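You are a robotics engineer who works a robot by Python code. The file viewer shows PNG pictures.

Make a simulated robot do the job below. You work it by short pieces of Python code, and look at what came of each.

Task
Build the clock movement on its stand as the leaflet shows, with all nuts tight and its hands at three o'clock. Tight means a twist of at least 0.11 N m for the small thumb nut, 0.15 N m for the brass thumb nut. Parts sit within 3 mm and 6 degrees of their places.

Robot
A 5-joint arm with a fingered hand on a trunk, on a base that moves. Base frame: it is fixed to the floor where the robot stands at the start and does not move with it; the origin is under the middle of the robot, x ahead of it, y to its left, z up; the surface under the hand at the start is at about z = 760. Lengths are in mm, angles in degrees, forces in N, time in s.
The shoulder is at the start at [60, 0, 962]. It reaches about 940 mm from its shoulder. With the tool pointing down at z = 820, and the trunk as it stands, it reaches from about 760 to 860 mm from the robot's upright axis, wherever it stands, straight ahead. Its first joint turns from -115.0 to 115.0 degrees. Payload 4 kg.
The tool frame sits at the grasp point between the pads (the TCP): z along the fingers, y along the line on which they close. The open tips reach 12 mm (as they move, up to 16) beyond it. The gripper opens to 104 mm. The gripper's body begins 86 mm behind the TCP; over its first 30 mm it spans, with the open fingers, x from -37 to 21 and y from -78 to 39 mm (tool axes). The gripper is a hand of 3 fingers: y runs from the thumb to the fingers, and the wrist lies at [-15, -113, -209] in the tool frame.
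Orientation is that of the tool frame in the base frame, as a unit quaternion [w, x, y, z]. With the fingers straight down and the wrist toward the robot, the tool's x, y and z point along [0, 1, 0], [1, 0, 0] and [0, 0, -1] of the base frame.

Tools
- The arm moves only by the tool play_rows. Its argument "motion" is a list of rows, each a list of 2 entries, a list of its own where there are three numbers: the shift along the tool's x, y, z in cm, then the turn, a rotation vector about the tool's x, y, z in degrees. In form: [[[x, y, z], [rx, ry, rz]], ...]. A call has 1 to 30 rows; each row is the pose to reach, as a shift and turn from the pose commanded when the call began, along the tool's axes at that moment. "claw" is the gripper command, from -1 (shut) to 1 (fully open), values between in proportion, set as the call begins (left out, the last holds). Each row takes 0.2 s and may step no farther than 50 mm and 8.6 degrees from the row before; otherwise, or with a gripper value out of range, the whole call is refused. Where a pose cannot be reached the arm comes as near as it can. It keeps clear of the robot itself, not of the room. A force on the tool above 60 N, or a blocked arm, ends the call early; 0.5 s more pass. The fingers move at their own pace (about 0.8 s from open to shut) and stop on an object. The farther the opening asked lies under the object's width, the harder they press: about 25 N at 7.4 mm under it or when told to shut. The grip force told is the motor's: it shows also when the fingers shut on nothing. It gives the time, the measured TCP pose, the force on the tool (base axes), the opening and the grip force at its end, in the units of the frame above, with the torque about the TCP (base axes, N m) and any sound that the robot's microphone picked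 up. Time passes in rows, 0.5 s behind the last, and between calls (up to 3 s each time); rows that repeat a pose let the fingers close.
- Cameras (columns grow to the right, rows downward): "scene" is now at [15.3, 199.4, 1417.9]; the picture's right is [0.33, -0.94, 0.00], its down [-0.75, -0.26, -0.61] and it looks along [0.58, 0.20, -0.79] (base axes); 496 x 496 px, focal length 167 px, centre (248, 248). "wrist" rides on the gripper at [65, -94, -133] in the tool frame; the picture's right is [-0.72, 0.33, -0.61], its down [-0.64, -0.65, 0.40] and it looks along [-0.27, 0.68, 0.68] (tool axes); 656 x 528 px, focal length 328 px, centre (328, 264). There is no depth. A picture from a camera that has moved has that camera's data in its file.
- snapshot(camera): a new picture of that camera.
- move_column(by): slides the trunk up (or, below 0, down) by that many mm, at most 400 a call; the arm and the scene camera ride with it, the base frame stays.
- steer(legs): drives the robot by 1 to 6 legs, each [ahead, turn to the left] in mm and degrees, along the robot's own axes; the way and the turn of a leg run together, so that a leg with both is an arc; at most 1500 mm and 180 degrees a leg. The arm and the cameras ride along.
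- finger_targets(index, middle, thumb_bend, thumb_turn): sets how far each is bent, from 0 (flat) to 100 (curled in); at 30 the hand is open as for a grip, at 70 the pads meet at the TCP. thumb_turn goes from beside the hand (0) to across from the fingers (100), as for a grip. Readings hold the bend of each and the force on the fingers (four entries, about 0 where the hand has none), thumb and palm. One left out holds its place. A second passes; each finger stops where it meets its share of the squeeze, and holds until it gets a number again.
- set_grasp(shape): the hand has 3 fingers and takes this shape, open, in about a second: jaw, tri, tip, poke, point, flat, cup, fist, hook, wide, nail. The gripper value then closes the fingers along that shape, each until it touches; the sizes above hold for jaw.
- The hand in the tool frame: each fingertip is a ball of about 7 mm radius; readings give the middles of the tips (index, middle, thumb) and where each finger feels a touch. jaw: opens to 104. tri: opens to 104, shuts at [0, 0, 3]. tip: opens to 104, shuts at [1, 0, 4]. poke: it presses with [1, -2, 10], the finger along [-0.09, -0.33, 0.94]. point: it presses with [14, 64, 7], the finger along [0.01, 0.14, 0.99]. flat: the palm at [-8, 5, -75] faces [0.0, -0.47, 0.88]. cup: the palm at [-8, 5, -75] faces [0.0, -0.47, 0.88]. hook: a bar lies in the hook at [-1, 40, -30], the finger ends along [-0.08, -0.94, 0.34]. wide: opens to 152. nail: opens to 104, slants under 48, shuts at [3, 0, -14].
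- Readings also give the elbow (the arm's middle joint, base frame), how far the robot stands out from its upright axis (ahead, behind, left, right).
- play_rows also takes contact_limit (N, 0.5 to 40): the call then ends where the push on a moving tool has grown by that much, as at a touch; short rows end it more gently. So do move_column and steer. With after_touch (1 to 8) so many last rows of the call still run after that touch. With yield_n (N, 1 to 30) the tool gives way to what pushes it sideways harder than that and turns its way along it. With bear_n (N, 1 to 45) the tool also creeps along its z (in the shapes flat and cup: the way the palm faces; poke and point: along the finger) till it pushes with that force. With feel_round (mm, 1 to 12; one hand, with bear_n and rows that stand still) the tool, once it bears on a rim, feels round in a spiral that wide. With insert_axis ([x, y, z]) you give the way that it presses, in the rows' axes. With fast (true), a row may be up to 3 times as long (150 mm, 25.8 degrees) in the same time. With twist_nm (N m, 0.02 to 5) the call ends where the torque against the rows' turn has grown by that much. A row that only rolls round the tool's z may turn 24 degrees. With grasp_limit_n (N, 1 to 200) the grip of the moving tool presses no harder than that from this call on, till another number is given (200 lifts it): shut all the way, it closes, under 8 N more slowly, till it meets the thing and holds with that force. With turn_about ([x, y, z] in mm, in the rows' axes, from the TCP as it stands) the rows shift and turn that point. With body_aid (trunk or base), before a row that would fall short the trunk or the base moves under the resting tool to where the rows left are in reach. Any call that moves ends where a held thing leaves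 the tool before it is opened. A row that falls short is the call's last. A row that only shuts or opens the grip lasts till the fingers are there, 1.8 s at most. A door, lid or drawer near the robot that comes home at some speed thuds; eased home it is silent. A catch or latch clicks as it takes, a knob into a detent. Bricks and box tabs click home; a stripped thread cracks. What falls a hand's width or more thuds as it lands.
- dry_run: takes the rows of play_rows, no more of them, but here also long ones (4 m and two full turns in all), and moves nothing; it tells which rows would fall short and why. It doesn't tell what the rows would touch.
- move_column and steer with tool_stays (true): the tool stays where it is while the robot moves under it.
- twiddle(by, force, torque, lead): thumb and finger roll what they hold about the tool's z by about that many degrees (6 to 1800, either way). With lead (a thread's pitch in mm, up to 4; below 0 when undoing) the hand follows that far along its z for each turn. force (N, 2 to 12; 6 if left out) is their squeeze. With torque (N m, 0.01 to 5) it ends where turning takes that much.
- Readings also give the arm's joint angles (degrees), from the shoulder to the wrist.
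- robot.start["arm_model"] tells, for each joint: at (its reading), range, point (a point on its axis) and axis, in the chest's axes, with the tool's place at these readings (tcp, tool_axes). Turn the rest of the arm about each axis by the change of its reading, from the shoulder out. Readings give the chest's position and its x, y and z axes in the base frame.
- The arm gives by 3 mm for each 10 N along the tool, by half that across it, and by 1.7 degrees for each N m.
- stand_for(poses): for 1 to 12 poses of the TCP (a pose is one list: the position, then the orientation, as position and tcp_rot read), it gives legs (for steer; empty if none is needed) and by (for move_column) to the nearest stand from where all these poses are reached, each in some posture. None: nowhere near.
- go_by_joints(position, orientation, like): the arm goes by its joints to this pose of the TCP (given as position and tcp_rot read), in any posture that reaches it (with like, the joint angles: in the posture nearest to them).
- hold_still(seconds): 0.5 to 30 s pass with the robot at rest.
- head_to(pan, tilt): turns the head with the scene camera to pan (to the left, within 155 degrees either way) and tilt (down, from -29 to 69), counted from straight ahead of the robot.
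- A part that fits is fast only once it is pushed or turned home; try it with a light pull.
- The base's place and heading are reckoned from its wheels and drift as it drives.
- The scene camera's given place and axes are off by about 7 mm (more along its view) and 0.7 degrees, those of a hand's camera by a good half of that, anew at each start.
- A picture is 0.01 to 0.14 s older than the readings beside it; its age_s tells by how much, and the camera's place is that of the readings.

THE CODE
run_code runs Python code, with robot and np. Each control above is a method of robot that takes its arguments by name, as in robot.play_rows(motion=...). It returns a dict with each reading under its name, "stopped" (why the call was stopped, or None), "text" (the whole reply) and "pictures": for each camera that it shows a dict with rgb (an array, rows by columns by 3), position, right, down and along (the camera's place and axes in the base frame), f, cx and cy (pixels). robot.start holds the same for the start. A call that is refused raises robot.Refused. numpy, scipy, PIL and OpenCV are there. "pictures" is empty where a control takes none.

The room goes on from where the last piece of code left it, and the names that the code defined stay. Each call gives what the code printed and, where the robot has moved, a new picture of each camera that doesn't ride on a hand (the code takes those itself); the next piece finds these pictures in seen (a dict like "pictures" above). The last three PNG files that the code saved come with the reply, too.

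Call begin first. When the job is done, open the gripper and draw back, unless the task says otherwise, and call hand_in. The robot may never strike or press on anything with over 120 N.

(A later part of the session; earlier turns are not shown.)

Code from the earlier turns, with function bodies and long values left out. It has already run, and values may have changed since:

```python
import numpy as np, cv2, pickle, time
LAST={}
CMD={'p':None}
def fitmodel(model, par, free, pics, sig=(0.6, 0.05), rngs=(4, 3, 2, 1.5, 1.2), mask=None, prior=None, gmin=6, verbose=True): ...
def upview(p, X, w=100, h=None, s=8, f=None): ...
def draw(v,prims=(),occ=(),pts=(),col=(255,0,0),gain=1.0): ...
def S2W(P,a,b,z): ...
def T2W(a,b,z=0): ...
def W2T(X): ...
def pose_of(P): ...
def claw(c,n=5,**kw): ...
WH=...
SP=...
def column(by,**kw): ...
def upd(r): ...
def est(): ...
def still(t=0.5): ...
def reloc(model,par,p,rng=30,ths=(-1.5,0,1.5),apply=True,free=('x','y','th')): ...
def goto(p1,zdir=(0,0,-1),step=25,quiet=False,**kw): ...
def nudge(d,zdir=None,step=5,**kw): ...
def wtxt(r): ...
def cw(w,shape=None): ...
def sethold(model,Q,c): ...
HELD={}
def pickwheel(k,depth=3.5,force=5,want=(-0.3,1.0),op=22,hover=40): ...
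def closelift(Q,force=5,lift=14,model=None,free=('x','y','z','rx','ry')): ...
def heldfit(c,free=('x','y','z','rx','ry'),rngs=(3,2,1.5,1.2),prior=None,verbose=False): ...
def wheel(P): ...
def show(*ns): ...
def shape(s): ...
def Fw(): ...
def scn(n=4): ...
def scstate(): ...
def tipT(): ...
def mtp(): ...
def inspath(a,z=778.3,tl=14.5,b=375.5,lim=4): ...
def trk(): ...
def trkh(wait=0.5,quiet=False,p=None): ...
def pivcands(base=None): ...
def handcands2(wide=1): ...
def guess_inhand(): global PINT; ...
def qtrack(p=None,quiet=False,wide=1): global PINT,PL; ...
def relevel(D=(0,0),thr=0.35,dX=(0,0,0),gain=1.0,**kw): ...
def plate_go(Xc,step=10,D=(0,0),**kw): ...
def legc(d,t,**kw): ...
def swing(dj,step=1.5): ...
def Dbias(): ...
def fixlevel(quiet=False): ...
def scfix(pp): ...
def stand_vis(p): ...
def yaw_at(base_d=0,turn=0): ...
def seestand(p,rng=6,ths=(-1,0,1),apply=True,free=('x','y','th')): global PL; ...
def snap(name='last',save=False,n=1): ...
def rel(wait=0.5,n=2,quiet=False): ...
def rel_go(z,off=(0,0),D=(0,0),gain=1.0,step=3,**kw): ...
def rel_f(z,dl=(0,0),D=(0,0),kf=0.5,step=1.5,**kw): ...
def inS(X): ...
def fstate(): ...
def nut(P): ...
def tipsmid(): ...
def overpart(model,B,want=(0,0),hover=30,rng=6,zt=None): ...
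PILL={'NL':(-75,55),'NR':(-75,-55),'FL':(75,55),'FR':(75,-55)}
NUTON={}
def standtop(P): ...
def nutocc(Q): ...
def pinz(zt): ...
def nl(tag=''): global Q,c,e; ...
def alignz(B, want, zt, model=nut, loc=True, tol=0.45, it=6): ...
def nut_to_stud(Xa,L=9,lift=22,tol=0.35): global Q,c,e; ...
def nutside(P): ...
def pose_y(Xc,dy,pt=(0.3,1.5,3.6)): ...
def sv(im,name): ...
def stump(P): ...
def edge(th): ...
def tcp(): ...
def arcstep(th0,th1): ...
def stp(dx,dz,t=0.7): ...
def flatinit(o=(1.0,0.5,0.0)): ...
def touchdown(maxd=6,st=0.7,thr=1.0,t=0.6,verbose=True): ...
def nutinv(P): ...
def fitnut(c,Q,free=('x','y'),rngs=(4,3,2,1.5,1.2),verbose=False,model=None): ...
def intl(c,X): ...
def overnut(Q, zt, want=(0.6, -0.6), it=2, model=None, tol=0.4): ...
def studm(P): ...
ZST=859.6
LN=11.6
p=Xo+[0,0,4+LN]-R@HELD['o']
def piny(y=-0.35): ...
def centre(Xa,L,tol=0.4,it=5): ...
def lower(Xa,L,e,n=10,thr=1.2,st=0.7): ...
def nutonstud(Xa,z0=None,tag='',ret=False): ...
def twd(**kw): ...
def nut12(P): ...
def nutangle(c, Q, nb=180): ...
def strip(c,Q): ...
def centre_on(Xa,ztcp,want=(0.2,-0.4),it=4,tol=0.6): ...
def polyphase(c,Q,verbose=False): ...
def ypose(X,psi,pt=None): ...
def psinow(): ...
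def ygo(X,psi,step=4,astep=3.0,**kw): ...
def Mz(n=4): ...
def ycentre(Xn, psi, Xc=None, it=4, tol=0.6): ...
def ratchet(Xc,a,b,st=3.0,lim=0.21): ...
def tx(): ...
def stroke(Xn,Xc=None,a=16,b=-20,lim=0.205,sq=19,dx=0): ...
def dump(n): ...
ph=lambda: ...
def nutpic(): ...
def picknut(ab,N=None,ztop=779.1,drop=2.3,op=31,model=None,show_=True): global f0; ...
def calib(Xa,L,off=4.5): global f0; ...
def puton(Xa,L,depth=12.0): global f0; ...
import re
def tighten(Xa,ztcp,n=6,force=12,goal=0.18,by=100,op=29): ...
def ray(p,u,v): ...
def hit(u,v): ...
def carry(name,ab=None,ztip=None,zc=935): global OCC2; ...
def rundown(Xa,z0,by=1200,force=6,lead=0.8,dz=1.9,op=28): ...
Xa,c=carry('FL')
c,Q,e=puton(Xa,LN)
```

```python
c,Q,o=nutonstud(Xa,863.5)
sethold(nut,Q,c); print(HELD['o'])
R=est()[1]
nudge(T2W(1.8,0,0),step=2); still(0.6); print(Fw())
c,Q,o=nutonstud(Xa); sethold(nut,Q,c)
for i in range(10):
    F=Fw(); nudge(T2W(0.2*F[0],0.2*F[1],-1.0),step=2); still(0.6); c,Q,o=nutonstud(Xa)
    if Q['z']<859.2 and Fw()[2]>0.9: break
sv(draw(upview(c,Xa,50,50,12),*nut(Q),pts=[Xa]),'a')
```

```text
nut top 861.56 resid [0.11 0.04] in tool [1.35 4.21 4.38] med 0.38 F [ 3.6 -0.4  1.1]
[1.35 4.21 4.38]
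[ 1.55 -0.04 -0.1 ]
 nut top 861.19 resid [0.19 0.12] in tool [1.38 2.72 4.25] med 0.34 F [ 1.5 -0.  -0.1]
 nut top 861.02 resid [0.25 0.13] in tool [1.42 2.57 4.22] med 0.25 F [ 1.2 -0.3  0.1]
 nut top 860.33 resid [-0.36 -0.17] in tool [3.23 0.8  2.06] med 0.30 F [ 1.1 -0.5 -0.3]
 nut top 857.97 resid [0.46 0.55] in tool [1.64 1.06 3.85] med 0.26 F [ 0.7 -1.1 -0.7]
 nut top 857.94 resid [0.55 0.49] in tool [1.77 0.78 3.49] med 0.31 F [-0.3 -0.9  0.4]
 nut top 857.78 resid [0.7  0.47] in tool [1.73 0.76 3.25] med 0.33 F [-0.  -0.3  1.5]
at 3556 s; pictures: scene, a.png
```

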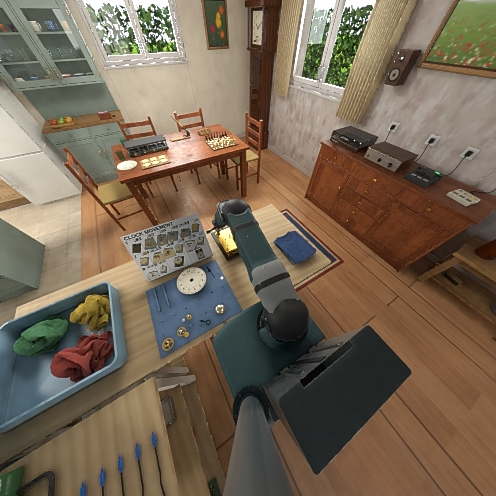

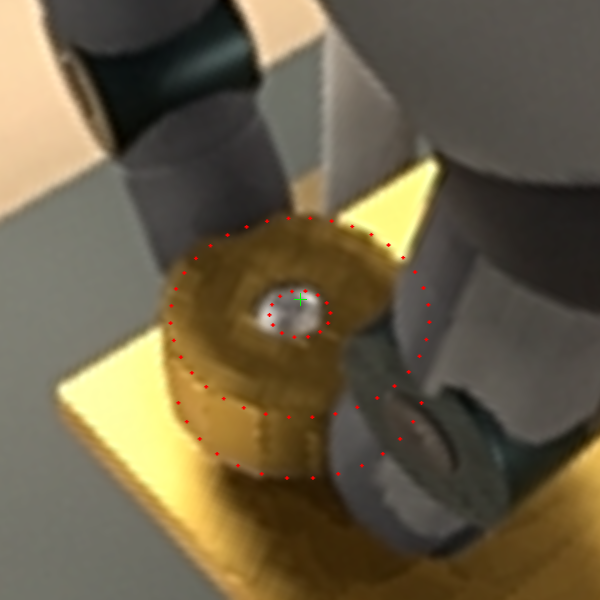

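```python
Xa=Xa+T2W(0.6,0.5,0)
c,Q=rundown(Xa,858.2,dz=2.1)
c,Q,vals=tighten(Xa,859.2,n=8)
sv(draw(upview(c,Xa,50,50,12),*nut(Q),pts=[Xa]),'a')
```

```text
nut top 858.10 resid [0.09 0.07] in tool [2.04 1.25 1.93] med 0.28 F [ 0.3 -0.3 -0. ]
 nut top 858.01 resid [0.05 0.05] in tool [0.56 0.55 2.  ] med 0.32 F [-0.1  0.  -0.3]
 nut top 858.06 resid [0.05 0.06] in tool [ 0.93 -0.46  1.75] med 0.33 F [ 0.4 -0.5  0.3]
 nut top 858.00 resid [0.13 0.12] in tool [-0.41 -0.55  2.79] med 0.31 F [-0.1  0.1  0.1]
twiddle {'by': 1200, 'force': 6, 'lead': 0.8} -> ['ft_force: [-0.2, 0.2, 0.3]', 'moment: [-0.02, -0.01, 0.01]', 'grip_width: 23.4', 'fingers rolled: 963.0', 'strokes: 24', 'stopped: it turns too hard, or the strokes slip, at about 0.12 N m'] t 49.9
 nut top 855.95 resid [0.19 0.12] in tool [-0.6  -0.47  3.25] med 0.30 F [0.1 0.1 0.2]
 nut top 855.85 resid [0.1 0.1] in tool [-0.59 -0.46  3.35] med 0.33 F [-0.1  0.2 -0.2]
twiddle {'by': 100, 'force': 12} -> ['ft_force: [-0.5, -1.2, -0.9]', 'moment: [-0.03, 0.01, -0.01]', 'grip_width: 18.6', 'fingers rolled: 61.0', 'strokes: 2', 'stopped: it turns too hard, or the strokes slip, at about 0.18 N m'] t 7.2
twiddle {'by': 100, 'force': 12} -> ['ft_force: [-0.2, 0.3, 0.8]', 'moment: [-0.03, 0.02, 0.01]', 'grip_width: 25.2', 'fingers rolled: 67.0', 'strokes: 2', 'stopped: it turns too hard, or the strokes slip, at about 0.17 N m'] t 7.0
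 nut top 855.78 resid [0.09 0.16] in tool [-0.76 -0.38  3.12] med 0.26 F [0.4 0.1 0. ]
 nut top 855.84 resid [0.02 0.04] in tool [ 0.11 -0.18  3.55] med 0.32 F [ 0.  -0.1  0.4]
twiddle {'by': 100, 'force': 12} -> ['ft_force: [0.0, 0.1, -0.2]', 'moment: [0.03, 0.02, -0.01]', 'grip_width: 27.3', 'fingers rolled: 71.0', 'strokes: 2', 'stopped: it turns too hard, or the strokes slip, at about 0.18 N m'] t 7.2
twiddle {'by': 100, 'force': 12} -> ['ft_force: [-0.2, -1.1, -0.5]', 'moment: [-0.03, -0.02, 0.0]', 'grip_width: 28.4', 'fingers rolled: 74.0', 'strokes: 2', 'stopped: it turns too hard, or the strokes slip, at about 0.14 N m'] t 7.2
 nut top 855.67 resid [0.06 0.07] in tool [-0.18 -0.05  3.74] med 0.27 F [-0.1 -0.3  0.2]
twiddle {'by': 100, 'force': 12} -> ['ft_force: [-0.7, 0.2, 0.0]', 'moment: [0.04, 0.0, 0.0]', 'grip_width: 29.6', 'fingers rolled: 71.0', 'strokes: 2', 'stopped: it turns too hard, or the strokes slip, at about 0.17 N m'] t 7.6
twiddle {'by': 100, 'force': 12} -> ['ft_force: [-0.4, 0.1, -0.2]', 'moment: [0.02, -0.01, -0.01]', 'grip_width: 25.9', 'fingers rolled: 49.0', 'strokes: 2', 'stopped: it turns too hard, or the strokes slip, at about 0.21 N m'] t 7.3
 nut top 855.68 resid [0.05 0.09] in tool [ 0.   -0.25  3.46] med 0.29 F [-0.3  0.1  0.1]
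twiddle {'by': 100, 'force': 12} -> ['ft_force: [1.5, -1.2, -0.1]', 'moment: [0.0, -0.01, 0.0]', 'grip_width: 24.3', 'fingers rolled: 49.0', 'strokes: 2', 'stopped: it turns too hard, or the strokes slip, at about 0.21 N m'] t 7.2
 nut top 855.68 resid [0.04 0.11] in tool [-0.04 -0.22  3.55] med 0.35 F [-0.5 -0.2  0.1]
[0.18, 0.17, 0.18, 0.14, 0.17, 0.21, 0.21]
at 3673 s; pictures: scene, a.png
```

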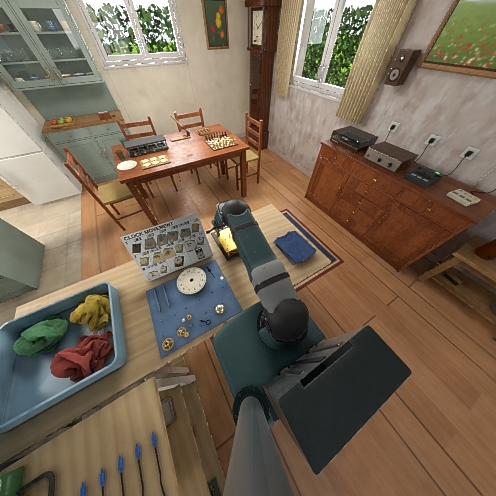

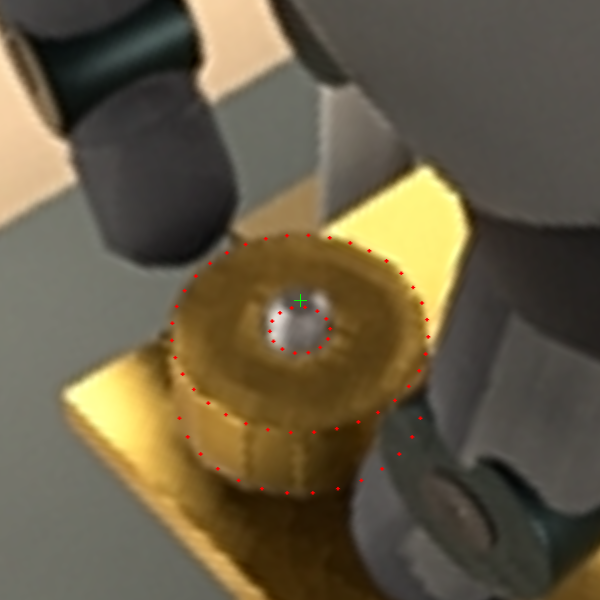

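```python
XFL=Xa.copy()
nudge([0,0,45],step=10); shape('tri'); claw(cw(30),5); still(0.5); print(wtxt(LAST))
claw(cw(22),3); still(0.5); print(wtxt(LAST))
claw(cw(31),3)
nudge([0,0,-30],step=8,contact_limit=3); still(0.5)
c,Q,o=nutonstud(Xa)
sv(draw(upview(c,Xa,90,70,9),*nut(Q),pts=[Xa]),'a')
```

```text
['ft_force: [-0.3, -0.5, -0.7]', 'mean force: [-0.11, 0.0, -0.1]', 'moment: [0.02, 0.01, -0.01]', 'grip_width: 29.4', 'grip_force: 0.0', 'shape: tri', 'bend: [58.0, 58.0, 58.0, 100.0]', 'finger forces: [0.0, 0.1, 0.0, 0.0, 0.0, 0.1]', 'fingertips: [[8.5, 21.6, 3.4], [-8.8, 24.1, 4.1], [0.0, -23.5, 2.8]]']
['ft_force: [0.3, 0.5, 0.6]', 'mean force: [0.15, -0.09, 0.17]', 'moment: [0.0, 0.01, -0.03]', 'grip_width: 21.7', 'grip_force: 0.0', 'shape: tri', 'bend: [61.0, 62.0, 62.0, 100.0]', 'finger forces: [0.0, 0.0, 0.0, 0.0, 0.1, 0.0]', 'fingertips: [[9.2, 18.9, 3.9], [-8.5, 17.8, 3.8], [0.3, -19.3, 3.1]]']
 nut top 855.48 resid [0.04 0.04] in tool [ 0.31 -1.06 19.2 ] med 0.27 F [ 0.1 -0.1  0. ]
at 3683 s; pictures: scene, a.png
```

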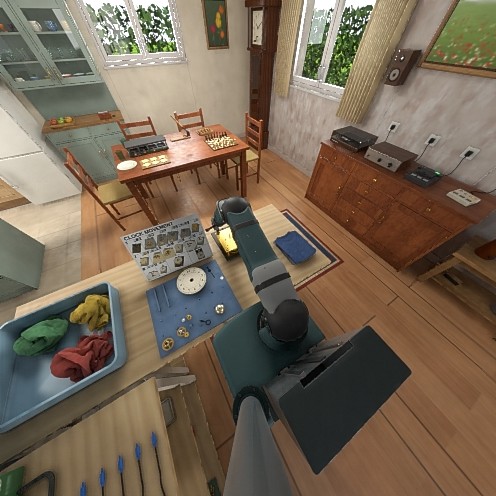

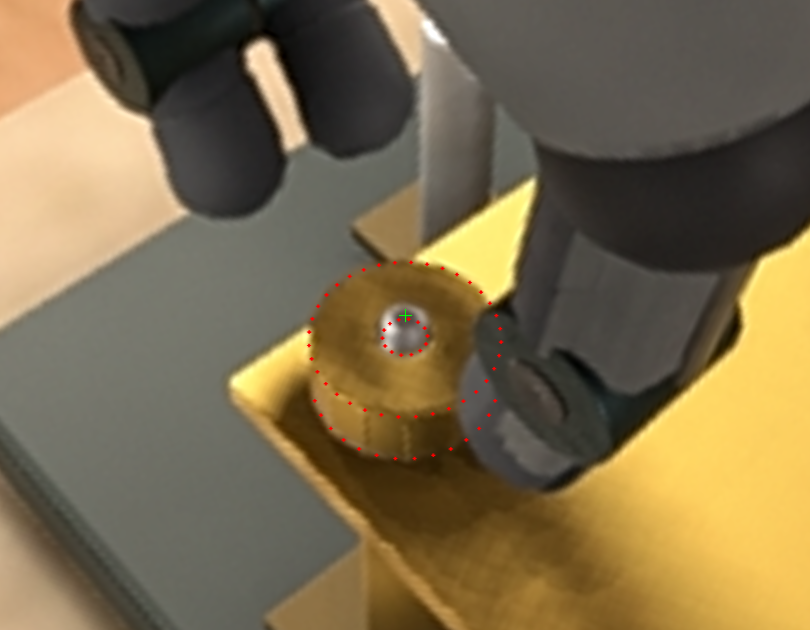

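```python
psi0=psinow(); print(psi0)
PP=np.array([0.0,0.7,3.5])
def trigrip(Xn,a,sq=20,Xc=None):
    claw(cw(31),3,grasp_limit_n=5); CMD['p']=None
    X1=Xn if Xc is None else Xc
    z=max(4,(est()[0]+est()[1]@PP)[2]-X1[2])
    ygo(X1+[0,0,z],psinow()); ygo(X1+[0,0,z],psi0+a); ygo(X1+[0,0,4],psi0+a)
    Xc,c,Q=ycentre(Xn,psi0+a,Xc,it=3,tol=0.8)
    claw(-1,8,grasp_limit_n=5)
    for f in (10,15,sq):
        claw(-1,3,grasp_limit_n=f); still(0.5); print('  sq',f,LAST['grip_force'],Fw().round(1),LAST['finger forces'],LAST.get('touch'),LAST['moment'])
        if np.linalg.norm(Fw())>8: break
    return Xc
Xn=np.r_[Xa[:2],854.8]
Xc=trigrip(Xn,12)
c=snap(n=2); sv(draw(upview(c,Xa,70,60,10),gain=1.3),'a')
```

```text
18.202906544888208
 nut top 856.16 resid [-0.1  -0.04] in tool [-0.87 -0.45  2.81] med 0.41 F [-0.3  0.4  4.4]
    err [-0.67 -1.14  0.66]
 nut top 856.02 resid [-0.03 -0.03] in tool [-0.15  0.34  2.63] med 0.41 F [-0.6 -0.1  3.5]
    err [ 0.03 -0.35  0.33]
  sq 10 10.3 [-1.4  0.5  4.9] [6.9, 2.4, 0.0, 0.0, 13.9, 0.1] [[14.1, 15.6, 11.9], [-5.7, 7.3, 3.5], [1.4, -12.4, 6.8]] [-0.03, 0.07, -0.07]
  sq 15 15.7 [-1.4  0.4  4.2] [10.0, 4.7, 0.1, 0.1, 19.4, 0.0] [[13.2, 15.8, 12.3], [-5.2, 7.2, 3.6], [0.6, -12.2, 5.2]] [0.01, 0.03, -0.08]
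  sq 20 20.1 [-2.   0.3  4.4] [11.3, 6.4, 0.0, 0.0, 22.8, 0.0] [[12.0, 15.6, 12.3], [-6.7, 7.4, 3.2], [0.2, -11.2, 4.9]] [0.03, -0.05, -0.09]
at 3695 s; pictures: scene, a.png
```

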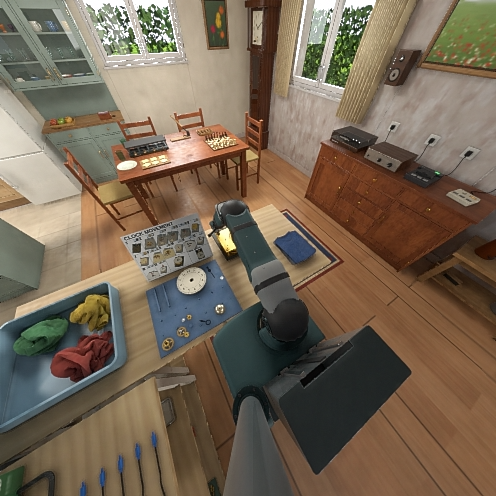

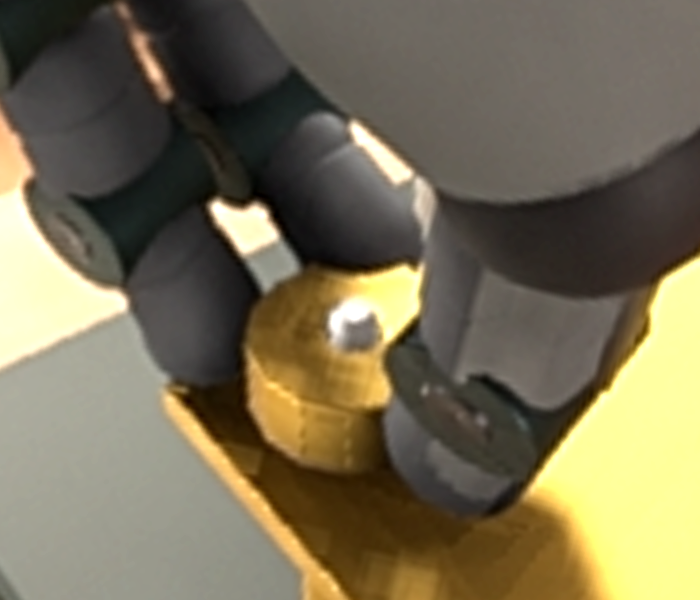

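```python
Xn=np.r_[Xa[:2],856.3]
Xc=trigrip(Xn,9)
c=snap(n=2); sv(draw(upview(c,Xa,70,60,10),gain=1.3),'a')
```

```text
nut top 856.18 resid [-0.04  0.09] in tool [-0.82  0.36  2.89] med 0.41 F [-0.3 -0.2  2.4]
    err [-0.83 -0.34 -0.73]
 nut top 855.94 resid [0.  0.1] in tool [-0.01  0.86  2.59] med 0.43 F [0.  0.5 2.1]
    err [-0.05  0.16 -1.27]
 nut top 855.91 resid [-0.09 -0.09] in tool [0.19 0.79 3.36] med 0.43 F [ 0.3 -0.5  0.1]
    err [ 0.15  0.09 -0.53]
  sq 10 6.6 [ 0.1 -1.9  0.4] [2.2, 4.5, 0.0, 0.1, 6.4, 0.1] [[7.4, 8.8, 3.7], [-5.9, 8.2, 3.7], [-0.7, -9.8, 2.6]] [-0.02, -0.03, -0.02]
  sq 15 10.6 [-0.1 -1.4  0.6] [3.8, 5.8, 0.0, 0.1, 9.3, 0.0] [[7.3, 9.3, 5.4], [-7.5, 7.0, 3.8], [-1.0, -9.3, 2.4]] [0.0, -0.04, -0.01]
  sq 20 20.5 [-0.2 -2.2  0.6] [6.2, 9.0, 0.0, 0.0, 14.0, 0.0] [[6.8, 9.5, 3.6], [-7.6, 7.1, 4.2], [0.4, -9.1, 3.1]] [0.02, 0.01, -0.01]
at 3709 s; pictures: scene, a.png
```

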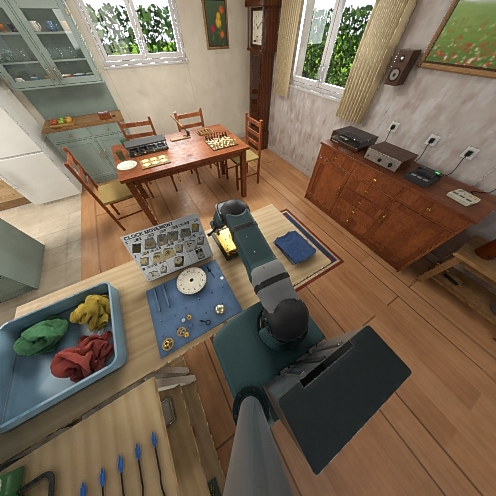

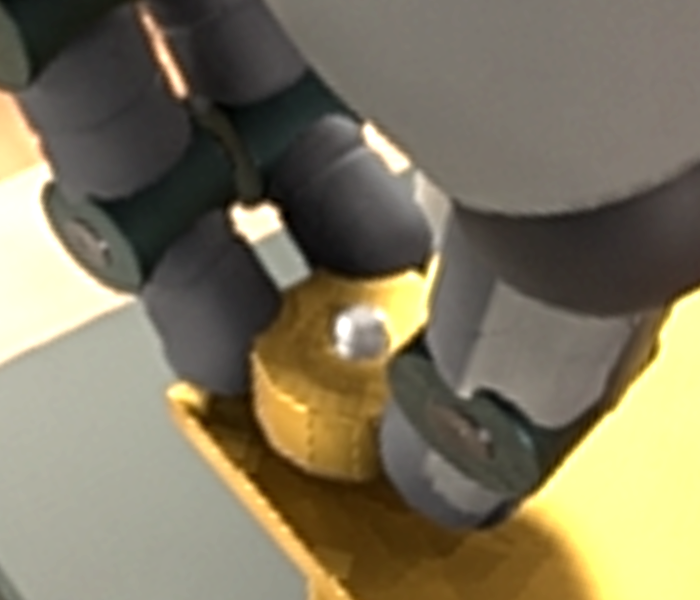

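```python
def ratchet(Xc,a,b,st=3.0,lim=0.22,n=2):
    out=[]
    for dp in np.arange(a-st,b-0.1,-st):
        ygo(Xc,psi0+dp); m=Mz(n); F=Fw()
        tc=LAST.get('touch')
        print('dp %.0f Mz %.3f'%(psinow()-psi0,m),'F',F.round(1),'ff',LAST['finger forces'][:2],LAST['finger forces'][4],'touch',tc,LAST.get('sound',''))
        out.append(m)
        if len(out)>1 and (out[-1]+out[-2])/2>lim: break
        if np.linalg.norm(F)>10 or not tc or tc[2] is None: break
    return out
claw(-1,3,grasp_limit_n=30); still(0.5); print(LAST['grip_force'],LAST['finger forces'])
out=ratchet(Xc,9,-21)
print(Mz(4))
c=snap(n=2); sv(draw(upview(c,Xa,70,60,10),gain=1.3),'a')
claw(cw(31),5,grasp_limit_n=5); CMD['p']=None; print(Mz(4))
```

```text
17.3 [6.8, 8.5, 0.0, 0.0, 15.9, 0.1]
dp 7 Mz 0.055 F [ 1.2 -2.7  0.3] ff [10.3, 16.0] 23.7 touch [[8.1, 7.9, 3.1], [-6.4, 7.9, 4.0], [0.6, -10.6, 2.9]] 
dp 3 Mz 0.030 F [-2.7 -6.4  0.7] ff [15.6, 19.6] 21.7 touch [[8.6, 9.9, 3.6], [-6.2, 4.4, 5.5], [1.8, -8.2, 2.2]] 
dp 1 Mz 0.105 F [-3.4 -5.9  1.1] ff [17.8, 21.4] 22.8 touch [[7.1, 10.6, 2.9], [-6.2, 4.1, 6.2], [2.3, -8.6, 2.1]] 
dp -2 Mz 0.100 F [-4.2 -6.8  3.5] ff [18.9, 23.7] 23.7 touch [[6.5, 11.0, 4.1], [-6.2, 4.4, 7.8], [3.1, -9.0, 2.5]] 
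dp -5 Mz 0.090 F [-3.4 -4.6  1.4] ff [21.5, 24.6] 22.8 touch [[5.9, 10.6, 4.2], [-6.2, 4.8, 9.3], [1.3, -8.8, 1.7]] 
dp -9 Mz -0.030 F [-4.4 -7.5  1.4] ff [14.3, 12.8] 23.0 touch [[7.2, 11.3, 4.4], [-4.9, 3.7, 8.3], [0.0, -8.5, 3.3]] 
dp -12 Mz -0.070 F [-4.8 -7.1  1.2] ff [15.4, 10.1] 22.7 touch [[6.6, 10.7, 4.2], [-4.3, 5.0, 4.8], [-0.9, -9.7, 2.3]] 
dp -15 Mz -0.025 F [-3.9 -5.3  1.3] ff [15.5, 7.5] 22.7 touch [[6.3, 10.6, 4.2], [-7.0, 5.5, 6.0], [0.0, -8.6, 2.2]] 
dp -18 Mz 0.030 F [-4.4 -3.7  0.3] ff [13.5, 10.6] 23.0 touch [[6.8, 9.7, 4.2], [-10.2, 5.0, 7.3], [0.4, -7.9, 1.5]] 
dp -20 Mz 0.000 F [-6.4 -5.1  3.7] ff [13.3, 19.7] 25.6 touch [[8.2, 9.8, 4.1], [-11.2, 5.2, 10.2], [-0.1, -9.0, 2.5]] 
0.11
0.0625
at 3734 s; pictures: scene, a.png
```

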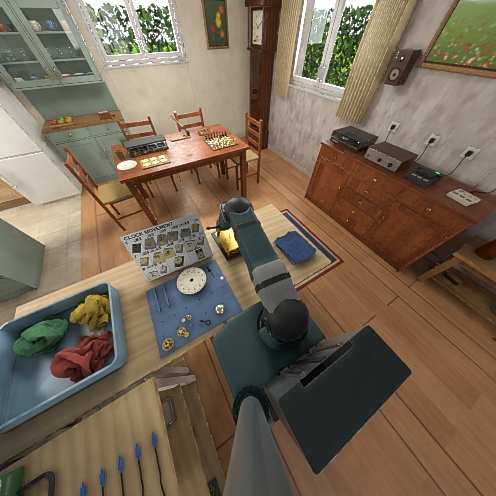

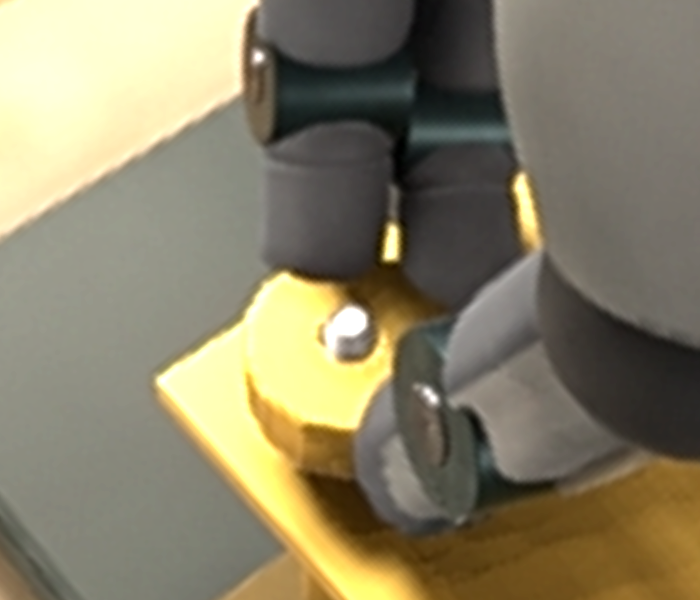

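```python
r=upd(robot.play_rows(motion=[[[0,0,-0.5],[0,0,0]],[[0,0,-1.0],[0,0,0]],[[0,0,-2.0],[0,0,0]],[[0,0,-3.0],[0,0,0]]])); CMD['p']=None
goto(np.r_[Xa[:2],905],step=10)
shape('tip'); claw(cw(29),5); still(0.5)
c=snap(n=3); OCC2=nutocc(Q); Qs=reloc(standtop,SP,c,rng=5,ths=(-2,-1,0,1,2),apply=False); OCC2=[]
goto(np.r_[Xa[:2],872],step=10,quiet=True)
c,Q,o=centre_on(Xa,859.3)
for f in (2,3,4,6,8,10,12):
    r=twd(by=100,force=f); claw(cw(29),3)
still(0.5); c,Q,o=nutonstud(Xa)
sv(draw(upview(c,Xa,50,50,12),*nut(Q),pts=[Xa]),'a')
```

```text
t3737 T [938.3 -87.3 903.4] yaw -5.8 z [-0.001, 0.003, -1.0] F [0.1, 0.5, -1.0] M [-0.01, -0.02, 0.0] w 32.8 gf 0.0 stop None {}
n 76 med 0.29 x=845.19(0.08) y=214.80(0.07) th=24.15(0.07)
shift [ 1.42 -2.13  0.  ] 0.16
 nut top 855.48 resid [-0.03 -0.01] in tool [ 0.27 -2.38 16.06] med 0.31 F [-0.2  0.  -0.1]
 nut top 855.87 resid [0.1  0.15] in tool [-0.71  1.44  2.49] med 0.35 F [0.1 0.3 0. ]
 nut top 855.71 resid [0.13 0.05] in tool [ 0.17 -0.38  3.48] med 0.36 F [0.3 0.  0.1]
twiddle {'by': 100, 'force': 2} -> ['ft_force: [0.4, -1.3, -0.4]', 'moment: [-0.01, 0.01, -0.02]', 'grip_width: 26.2', 'fingers rolled: 61.0', 'strokes: 2', 'stopped: it turns too hard, or the strokes slip, at about 0.10 N m'] t 7.3
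twiddle {'by': 100, 'force': 3} -> ['ft_force: [0.6, -0.2, 0.2]', 'moment: [0.01, 0.04, 0.0]', 'grip_width: 25.9', 'fingers rolled: 58.0', 'strokes: 2', 'stopped: it turns too hard, or the strokes slip, at about 0.16 N m'] t 7.0
twiddle {'by': 100, 'force': 4} -> ['ft_force: [0.6, 0.5, -0.2]', 'moment: [0.0, 0.0, -0.02]', 'grip_width: 27.1', 'fingers rolled: 55.0', 'strokes: 2', 'stopped: it turns too hard, or the strokes slip, at about 0.16 N m'] t 7.3
twiddle {'by': 100, 'force': 6} -> ['ft_force: [-0.4, -0.2, 0.7]', 'moment: [0.0, 0.03, 0.01]', 'grip_width: 26.0', 'fingers rolled: 52.0', 'strokes: 2', 'stopped: it turns too hard, or the strokes slip, at about 0.21 N m'] t 7.3
twiddle {'by': 100, 'force': 8} -> ['ft_force: [0.4, -0.2, 0.8]', 'moment: [0.01, 0.02, -0.01]', 'grip_width: 23.1', 'fingers rolled: 51.0', 'strokes: 2', 'stopped: it turns too hard, or the strokes slip, at about 0.20 N m'] t 7.3
twiddle {'by': 100, 'force': 10} -> ['ft_force: [0.0, 0.2, 0.4]', 'moment: [-0.01, 0.01, 0.0]', 'grip_width: 26.6', 'fingers rolled: 51.0', 'strokes: 2', 'stopped: it turns too hard, or the strokes slip, at about 0.19 N m'] t 7.3
twiddle {'by': 100, 'force': 12} -> ['ft_force: [0.0, 0.2, 0.8]', 'moment: [0.04, 0.03, 0.05]', 'grip_width: 26.2', 'fingers rolled: 55.0', 'strokes: 2', 'stopped: it turns too hard, or the strokes slip, at about 0.20 N m'] t 7.2
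 nut top 855.63 resid [0.09 0.08] in tool [ 0.1  -0.27  3.52] med 0.31 F [-0.1 -0.1 -0.5]
at 3802 s; pictures: scene, a.png
```

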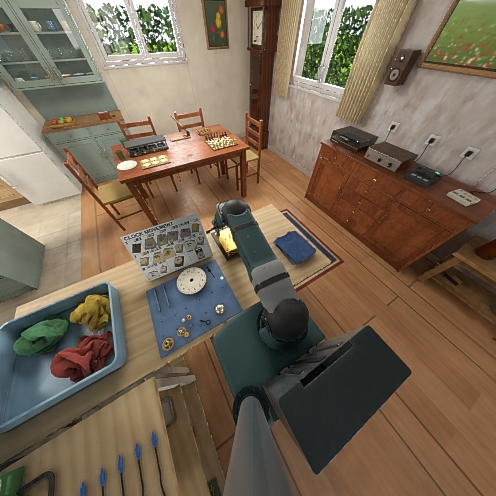

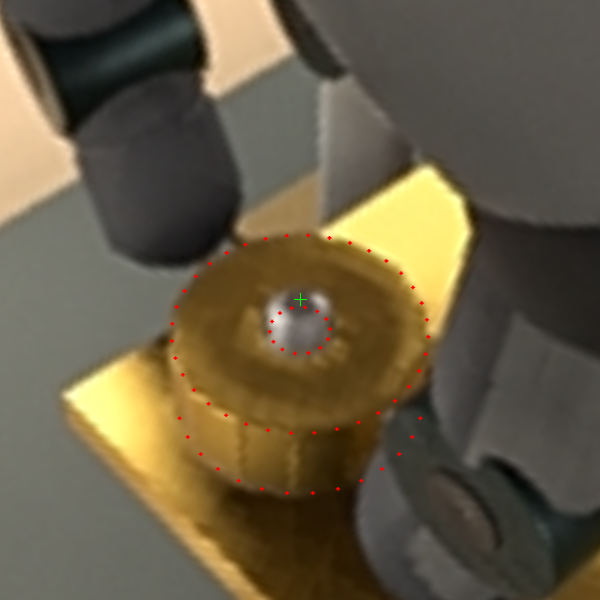

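```python
NUTON['FL']=856.0
def extra(name,ztcp=859.1,fs=(8,12,6,12,10,12),goal=0.2):
    global Xa,Q
    goto(np.r_[est()[0][:2],925],step=15,quiet=True)
    Xa=S2W(SP,*PILL[name],ZST); goto(np.r_[Xa[:2],925],step=30,quiet=True); goto(np.r_[Xa[:2],878],step=15,quiet=True)
    z=NUTON.pop(name); nutonstud.z=z
    c,Q,o=centre_on(Xa,ztcp); vals=[]; S=[draw(upview(c,pose_of(Q)[0],28,28,10),gain=1.3)]
    for f in fs:
        r=twd(by=100,force=f); claw(cw(29),3)
        m=re.search(r'about ([0-9.]+) N m',r['text']); vals.append(float(m.group(1)) if m else 0)
        if sum(v>=goal for v in vals)>=2: break
    still(0.5); c,Q,o=nutonstud(Xa); S.append(draw(upview(c,pose_of(Q)[0],28,28,10),gain=1.3))
    NUTON[name]=z; print(name,vals); return S
S=extra('FR')+extra('NR')
sv(np.hstack(S),'a')
```

```text
nut top 856.27 resid [0.39 0.34] in tool [ 1.89 -3.2  21.55] med 0.25 F [ 0.  -0.3 -0.1]
 nut top 856.23 resid [0.62 0.19] in tool [ 0.14 -0.88  2.84] med 0.36 F [0.3 0.4 0.2]
twiddle {'by': 100, 'force': 8} -> ['ft_force: [0.1, 0.1, -0.4]', 'moment: [-0.01, 0.0, 0.01]', 'grip_width: 23.0', 'fingers rolled: 53.0', 'strokes: 2', 'stopped: it turns too hard, or the strokes slip, at about 0.19 N m'] t 6.9
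twiddle {'by': 100, 'force': 12} -> ['ft_force: [0.2, -0.5, 0.5]', 'moment: [0.02, 0.0, -0.02]', 'grip_width: 28.0', 'fingers rolled: 53.0', 'strokes: 2', 'stopped: it turns too hard, or the strokes slip, at about 0.17 N m'] t 7.0
twiddle {'by': 100, 'force': 6} -> ['ft_force: [-0.2, 0.0, 0.1]', 'moment: [-0.02, 0.0, -0.04]', 'grip_width: 26.1', 'fingers rolled: 52.0', 'strokes: 2', 'stopped: it turns too hard, or the strokes slip, at about 0.17 N m'] t 7.3
twiddle {'by': 100, 'force': 12} -> ['ft_force: [-0.5, -0.1, -0.1]', 'moment: [0.04, 0.01, 0.01]', 'grip_width: 22.6', 'fingers rolled: 53.0', 'strokes: 2', 'stopped: it turns too hard, or the strokes slip, at about 0.19 N m'] t 7.3
twiddle {'by': 100, 'force': 10} -> ['ft_force: [-0.8, -0.3, -0.5]', 'moment: [-0.03, 0.01, 0.02]', 'grip_width: 26.2', 'fingers rolled: 55.0', 'strokes: 2', 'stopped: it turns too hard, or the strokes slip, at about 0.17 N m'] t 7.0
twiddle {'by': 100, 'force': 12} -> ['ft_force: [0.7, -0.5, -0.9]', 'moment: [0.01, 0.04, 0.03]', 'grip_width: 23.9', 'fingers rolled: 56.0', 'strokes: 2', 'stopped: it turns too hard, or the strokes slip, at about 0.17 N m'] t 7.3
 nut top 856.51 resid [0.39 0.18] in tool [0.08 0.33 3.02] med 0.34 F [-0.2 -0.2 -0. ]
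FR [0.19, 0.17, 0.17, 0.19, 0.17, 0.17]
 nut top 856.51 resid [0.27 0.1 ] in tool [ 1.56 -1.   22.36] med 0.21 F [ 0.3  0.  -0.1]
 nut top 856.51 resid [0.38 0.04] in tool [1.89 0.03 2.06] med 0.28 F [-0.1  0.2  1.3]
 nut top 856.53 resid [0.27 0.11] in tool [ 0.93 -0.06  2.02] med 0.26 F [-0.4 -0.3  0.5]
 nut top 856.55 resid [0.38 0.03] in tool [-0.02 -0.3   2.15] med 0.28 F [-0.  -0.   0.3]
twiddle {'by': 100, 'force': 8} -> ['ft_force: [0.1, 0.3, 0.3]', 'moment: [-0.03, -0.01, 0.0]', 'grip_width: 27.0', 'fingers rolled: 53.0', 'strokes: 2', 'stopped: it turns too hard, or the strokes slip, at about 0.15 N m'] t 7.3
twiddle {'by': 100, 'force': 12} -> ['ft_force: [-0.3, 0.0, -0.6]', 'moment: [-0.01, -0.01, 0.0]', 'grip_width: 26.0', 'fingers rolled: 52.0', 'strokes: 2', 'stopped: it turns too hard, or the strokes slip, at about 0.14 N m'] t 7.2
twiddle {'by': 100, 'force': 6} -> ['ft_force: [0.2, 0.5, 0.7]', 'moment: [-0.03, 0.01, 0.01]', 'grip_width: 27.6', 'fingers rolled: 53.0', 'strokes: 2', 'stopped: it turns too hard, or the strokes slip, at about 0.15 N m'] t 7.3
twiddle {'by': 100, 'force': 12} -> ['ft_force: [0.3, -0.7, 1.8]', 'moment: [0.03, -0.02, 0.0]', 'grip_width: 25.9', 'fingers rolled: 53.0', 'strokes: 2', 'stopped: it turns too hard, or the strokes slip, at about 0.14 N m'] t 7.3
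twiddle {'by': 100, 'force': 10} -> ['ft_force: [0.4, 0.1, 0.5]', 'moment: [0.03, 0.0, 0.01]', 'grip_width: 29.9', 'fingers rolled: 55.0', 'strokes: 2', 'stopped: it turns too hard, or the strokes slip, at about 0.14 N m'] t 7.9
twiddle {'by': 100, 'force': 12} -> ['ft_force: [-0.5, -0.3, 0.6]', 'moment: [0.01, -0.01, 0.0]', 'grip_width: 23.0', 'fingers rolled: 50.0', 'strokes: 2', 'stopped: it turns too hard, or the strokes slip, at about 0.16 N m'] t 7.3
 nut top 856.56 resid [0.32 0.08] in tool [-0.38 -0.7   2.25] med 0.27 F [-0.3  0.2  0. ]
NR [0.15, 0.14, 0.15, 0.14, 0.14, 0.16]
at 3915 s; pictures: scene, a.png
```

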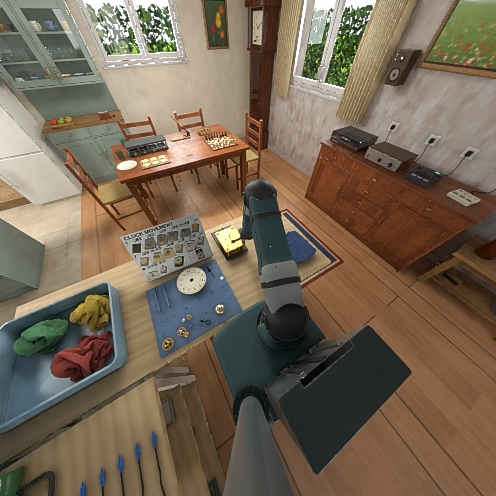

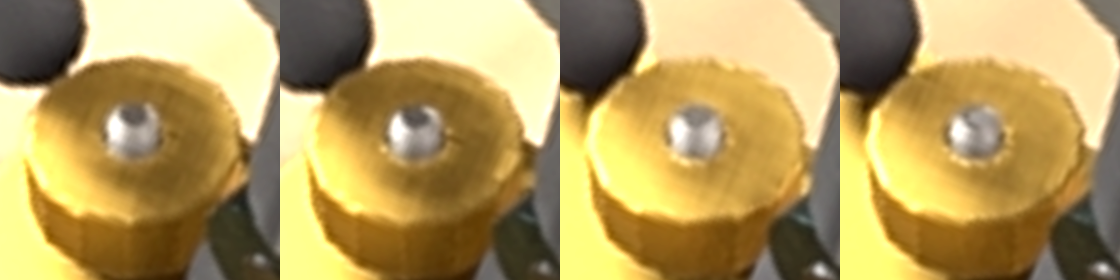

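```python
goto(np.r_[est()[0][:2],925],step=15,quiet=True)
goto(T2W(700,0,925),step=40,quiet=True)
shape('tri'); claw(cw(30),4)
goto(T2W(560,330,860),step=40,quiet=True); still(0.6)
c1=snap(n=3)
goto(T2W(490,316,835),step=20,quiet=True); still(0.6)
c2=snap(n=3)
X=T2W(480,308,772)
sv(np.hstack([draw(upview(c1,X,75,75,7)),draw(upview(c2,X,75,75,7))]),'a')
for n in ['wheel','pickwheel','overpart','alignz','wheelocc','release','bring']:
    print('-----',n); show(n)
print({k:{a:(round(float(b),2) if not isinstance(b,(str,list,tuple)) else b) for a,b in WH[k].items()} for k in ('minute','cannon','hour')})
```

```text
----- wheel
## wheel (P) pr=_w0(P)#0; oc=#1; o=pose_of(P)#0; R=#1; W={return (o+(R@np.array([a,b,z],float)))}; ifnot P.get('bot') ->L192; pr.append(('near',W(0,0,-P['L']),P['r'],14,R)); L192:; ifnot ('ea' in P) ->L430; z=-P['ha']; L220:; s_=each((-1, 1)); pr=(pr+=[('seg',W((P['oa']+(0.3*(P['ea']-P['oa']))),((0.3*s_)*P['eb']),z),W(P['ea'],(s_*P['eb']),z),22),('seg',W(P['ea'],(s_*P['eb']),z),W(P['ta'],(s_*P['tb']),z),10)]); ->L220; L426:; ?; L430:; return (pr,oc) 

----- pickwheel
## pickwheel (k, depth=3.5, force=5, want=(-0.3, 1.0), op=22, hover=40) B=WH[k]; X=pose_of(B)[0]; claw(cw(op),3); goto((X+[]+(0, 0, 110)),quiet=True); goto((X+[0,0,hover]),step=15,quiet=True); still(); Q=seepart(wheel,B,rng=8)#0; p=#1; print('moved',W2T((pose_of(Q)[0]-X))); B=Q; t=intool(p,pose_of(Q)[0]); d=(toolof(p)[1]@np.r_[((t[:2]-want),0)]); d[2]=-(t[2]-13); nudge(d,step=10); Q=align(wheel,B,np.array(want),tol=0.9,it=2)#0; p=#1; t=intool(p,pose_of(Q)[0]); r=nudge([0,0,-(t[2]+depth)],step=4,contact_limit=2.5); ifnot r['stopped'] ->L646; LOAD_ASSERTION_ERROR ; RAISE_VARARGS ; L646:; Q=align(wheel,Q,np.array(want),tol=0.8,it=3)#0; p=#1; return (Q,p) 

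----- overpart
## overpart (model, B, want=(0, 0), hover=30, rng=6, zt=None) X=pose_of(B)[0]; goto((X+[0,0,hover]),step=15,quiet=True); still(); Q=seepart(model,B,rng=rng)#0; p=#1; print('moved',W2T((pose_of(Q)[0]-X)).round(1)); t=intool(p,pose_of(Q)[0]); d=(toolof(p)[1]@np.r_[((t[:2]-want),0)]); if zt ->L368; zt; L368:; d[2]=-(t[2]-14); nudge(d,step=8); Q=align(model,Q,np.array(want,float),tol=0.7,it=3)#0; p=#1; return (Q,p) 

----- alignz
## alignz (B, want, zt, model=<function nut at 0x7ffb94d5b100>, loc=True, tol=0.45, it=6) L24:; i=each(range(it)); still(); c=snap(n=2); ifnot loc ->L158; ifnot ('h' in B) ->L150; <nutocc(B)>->L152; L150:; L152:; locate(c,standtop,SP,extra=()); L158:; B=fitmodel(model,B,['x','y'],[c],sig=None,rngs=(3, 2, 1.5, 1.2),verbose=False)[0]; t=intool(c,pose_of(B)[0]); e=(t-np.r_[(want,zt)]); print('  part in tool',t.round(2),('med %.2f'%fitmodel.med)); ifnot (np.linalg.norm(e[:2])<tol) ->L492; if (abs(e[2])<0.9) ->L508; L492:; ifnot (i==(it-1)) ->L516; L508:; ?; return (B,c); L516:; ifnot (np.linalg.norm(e)>2) ->L632; <1.0>->L634; L632:; L634:; r=nudge(((toolof(c)[1]@e)*0.8),step=2,contact_limit=3); ->L24; L654:; ?; return (B,c) 

----- wheelocc
## wheelocc (Q) o=pose_of(Q)#0; R=#1; m=(o+(R@[0,0,-Q.get('hw',10)])); return ([(m[0],m[1],(m[2]-3),m[2],Q.get('ro',(Q.get('ri',8)+8))),(o[0],o[1],(o[2]-Q['L']),o[2],(Q['r']+1))]+wheel(Q)[1]) 

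----- release
## release (k, Q, Xa, up=90, op=15, model=None, free=('x', 'y', 'z', 'rx', 'ry'), name='a.png') if model ->L30; model; L30:; model=wheel; r=claw(cw(op),5); r=nudge([]+(0, 0, 16),step=4,contact_limit=3); if r['stopped'] ->L154; r=nudge([0,0,(up-16)],step=12,contact_limit=4); L154:; still(); c=snap(n=2); locate(c,extra=(doneocc()+wheelocc(Q))); Q=fitmodel(model,dict(Q,rx=0,ry=0),list(free),[c],sig=None,rngs=(3, 2, 1.5, 1.2))#0; cs=#1; print(k,'rest',W2T((pose_of(Q)[0]-(Xa*[]+(1, 1, 0))))); DONE[k]=dict(Q); overlay(c,pose_of(Q)[0],150,5,[stand(SP),model(Q)],name); return (Q,c) 

----- bring
## bring (Xa, L, h0=70, via=None) nudge([0,0,(970-cmdpose()[0][2])],step=15); _IF_NONE via ->L88; goto(via,quiet=True); L88:; P=levelpose((Xa+[0,0,h0]),[0,0,-L])#0; R=#1; goto(P,R[(:,2)],step=20); c=look_held((Xa+[0,0,h0]),[0,0,-L],occf=occf)#0; Q=#1; e=#2; return (c,Q,e) 

{'minute': {'x': 324.15, 'y': 489.06, 'z': 785.65, 'r': 5.94, 'rb': 2.68, 'L': 19.6, 'h1': 7.0, 'hw': 14.54, 'ri': 15.7}, 'cannon': {'x': 389.52, 'y': 457.0, 'z': 798.08, 'r': 6.22, 'rb': 3.67, 'L': 32.0, 'h1': 26.0}, 'hour': {'x': 275.77, 'y': 547.98, 'z': 791.29, 'r': 9.22, 'rb': 6.32, 'L': 25.3, 'h1': 5.0, 'hw': 20.85, 'ri': 20.74}}
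at 3928 s; pictures: scene, a.png
```

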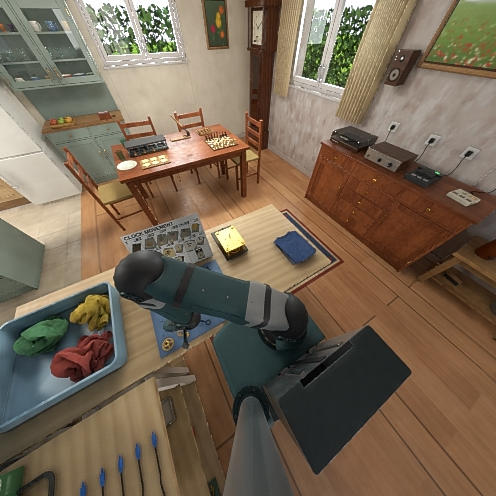

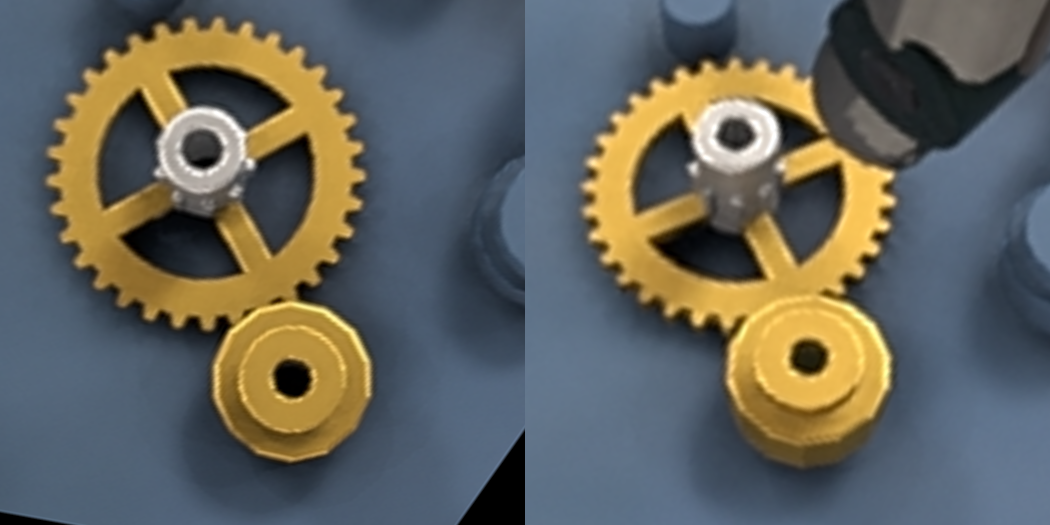

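```python
Q,p=pickwheel('minute',depth=-0.8,op=22)
print(intl(p,pose_of(Q)[0]),Fw(),wtxt(LAST))
sv(draw(upview(p,pose_of(Q)[0],75,70,10),*wheel(Q)),'a')
```

```text
n 138 med 0.12 x=321.88(0.05) y=488.15(0.04)
moved [-2.44  0.08  0.  ]
 part in tool [-0.36  0.8  13.61] med 0.11
STOPPED stopped in row 4: the force on the tool changed by as much as was asked; the commanded pose now lies on the row's line, as far along as the tool got
Traceback (most recent call last):
  File "code356", line 1, in <module>
    Q,p=pickwheel('minute',depth=-0.8,op=22)
        ~~~~~~~~~^^^^^^^^^^^^^^^^^^^^^^^^^^^
  File "code48", line 8, in pickwheel
    t=intool(p,pose_of(Q)[0]); r=nudge([0,0,-(t[2]+depth)],step=4,contact_limit=2.5); assert not r['stopped']
                                                                                             ^^^^^^^^^^^^^^^^
AssertionError
at 3935 s; pictures: scene
```

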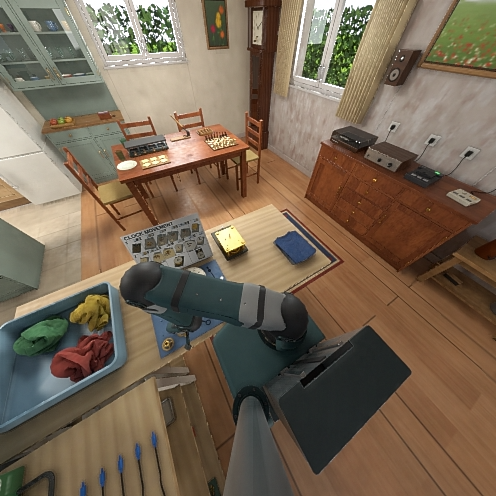

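```python
still(0.6); print(wtxt(LAST),Fw(),W2T(est()[0]))
c=snap(n=2); X=T2W(490,316.7,785.65); B=dict(WH['minute'],x=X[0],y=X[1])
Q,_=fitmodel(wheel,B,['x','y'],[c],sig=None,rngs=(4,3,2,1.5,1.2)); print(intl(c,pose_of(Q)[0]))
sv(draw(upview(c,pose_of(Q)[0],90,80,9),*wheel(Q)),'a')
```

```text
['ft_force: [-0.4, 0.0, 1.1]', 'mean force: [-0.21, 0.12, -0.09]', 'moment: [-0.01, 0.01, -0.01]', 'grip_width: 23.4', 'grip_force: 0.1', 'shape: tri', 'bend: [61.0, 61.0, 61.0, 100.0]', 'finger forces: [0.0, 0.0, 0.1, 0.0, 0.1, 0.0]', 'fingertips: [[9.4, 17.8, 4.1], [-9.0, 18.3, 3.8], [0.3, -17.9, 2.8]]'] [-0.14  0.2  -0.09] [490.19 317.12 789.65]
n 106 med 0.14 x=321.72(0.05) y=487.90(0.05)
[0.07 1.2  3.83]
at 3936 s; pictures: scene, a.png
```

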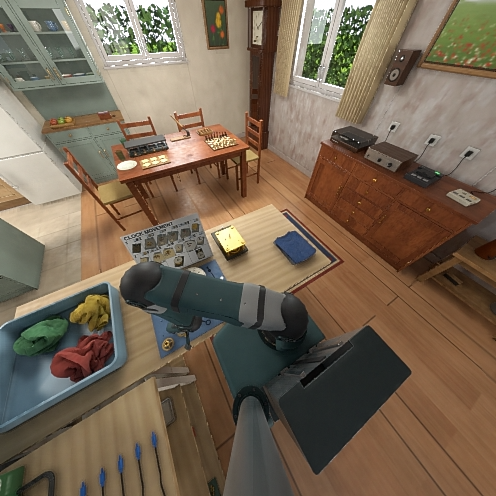

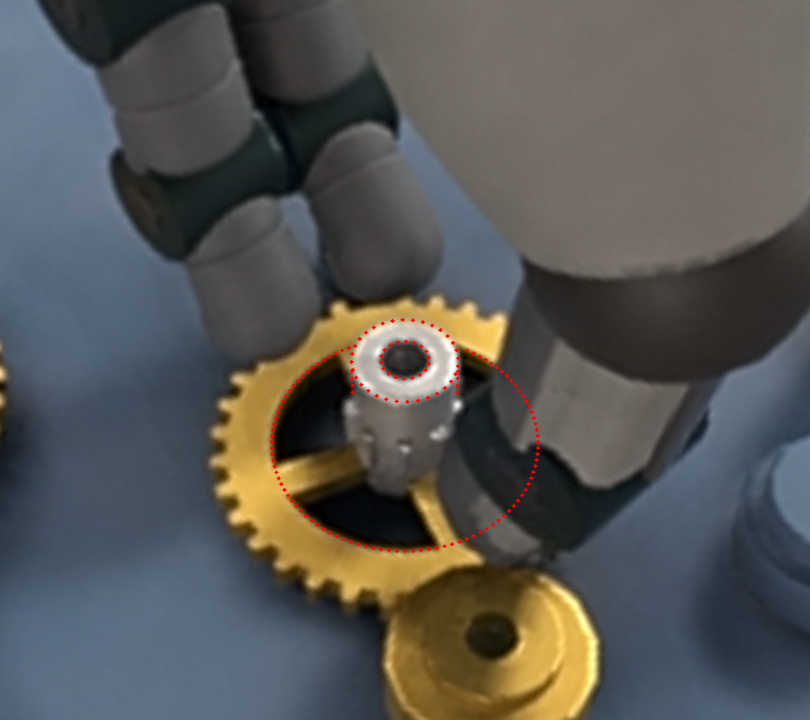

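```python
claw(cw(15),3); still(0.5); f0=Fw().copy(); print(LAST['fingertips'])
ok=touchdown(2.2,0.8,1.2)
c=snap(n=2); Q,_=fitmodel(wheel,Q,['x','y'],[c],sig=None,rngs=(3,2,1.5,1.2)); print(intl(c,pose_of(Q)[0]),LAST.get('touch'))
Q,c=closelift(Q,5,16,free=('x','y','rx','ry'))
sv(draw(upview(c,pose_of(Q)[0],90,80,9),*wheel(Q)),'a')
```

```text
[[9.0, 14.5, 3.9], [-9.1, 14.6, 3.3], [-0.1, -15.5, 3.6]]
   [490.2 317.2 789.7] [ 0.  -0.1 -0.4]
   [490.2 317.2 789.7] [ 0.1  0.1 -0. ]
   [490.9 317.2 788.3] [ 0.1 -0.1 -0.1]
n 82 med 0.14 x=321.54(0.05) y=488.44(0.06)
[1.06 0.89 2.66] None
['ft_force: [-0.3, -0.2, -0.2]', 'mean force: [0.15, -0.03, 0.32]', 'moment: [-0.01, 0.04, -0.01]', 'grip_width: 4.0', 'grip_force: 3.7', 'shape: tri', 'bend: [69.0, 70.0, 68.0, 100.0]', 'finger forces: [1.6, 1.9, 0.0, 0.1, 2.9, 0.0]', 'fingertips: [[9.0, 8.6, 4.0], [-7.6, 6.9, 4.7], [0.2, -9.8, 3.1]]', 'touch: [[5.1, 5.5, 4.3], [-4.5, 3.4, 4.9], [1.3, -4.5, 3.0]]']
['ft_force: [-0.2, 0.0, -0.1]', 'mean force: [-0.25, -0.04, -0.22]', 'moment: [0.0, 0.01, -0.01]', 'grip_width: 4.0', 'grip_force: 3.7', 'shape: tri', 'bend: [69.0, 70.0, 68.0, 100.0]', 'finger forces: [1.5, 1.9, 0.0, 0.0, 2.8, 0.0]', 'fingertips: [[9.0, 8.6, 4.0], [-7.6, 6.9, 4.7], [0.2, -9.8, 3.1]]', 'touch: [[4.5, 5.8, 4.3], [-4.0, 4.3, 3.6], [1.9, -3.7, 2.4]]']
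n 70 med 0.12 x=319.94(0.07) y=488.04(0.12) rx=0.73(0.87) ry=0.98(0.66)
[1.63 0.88 2.66] [-0.02 -0.01 -1.  ]
at 3947 s; pictures: scene, a.png
```

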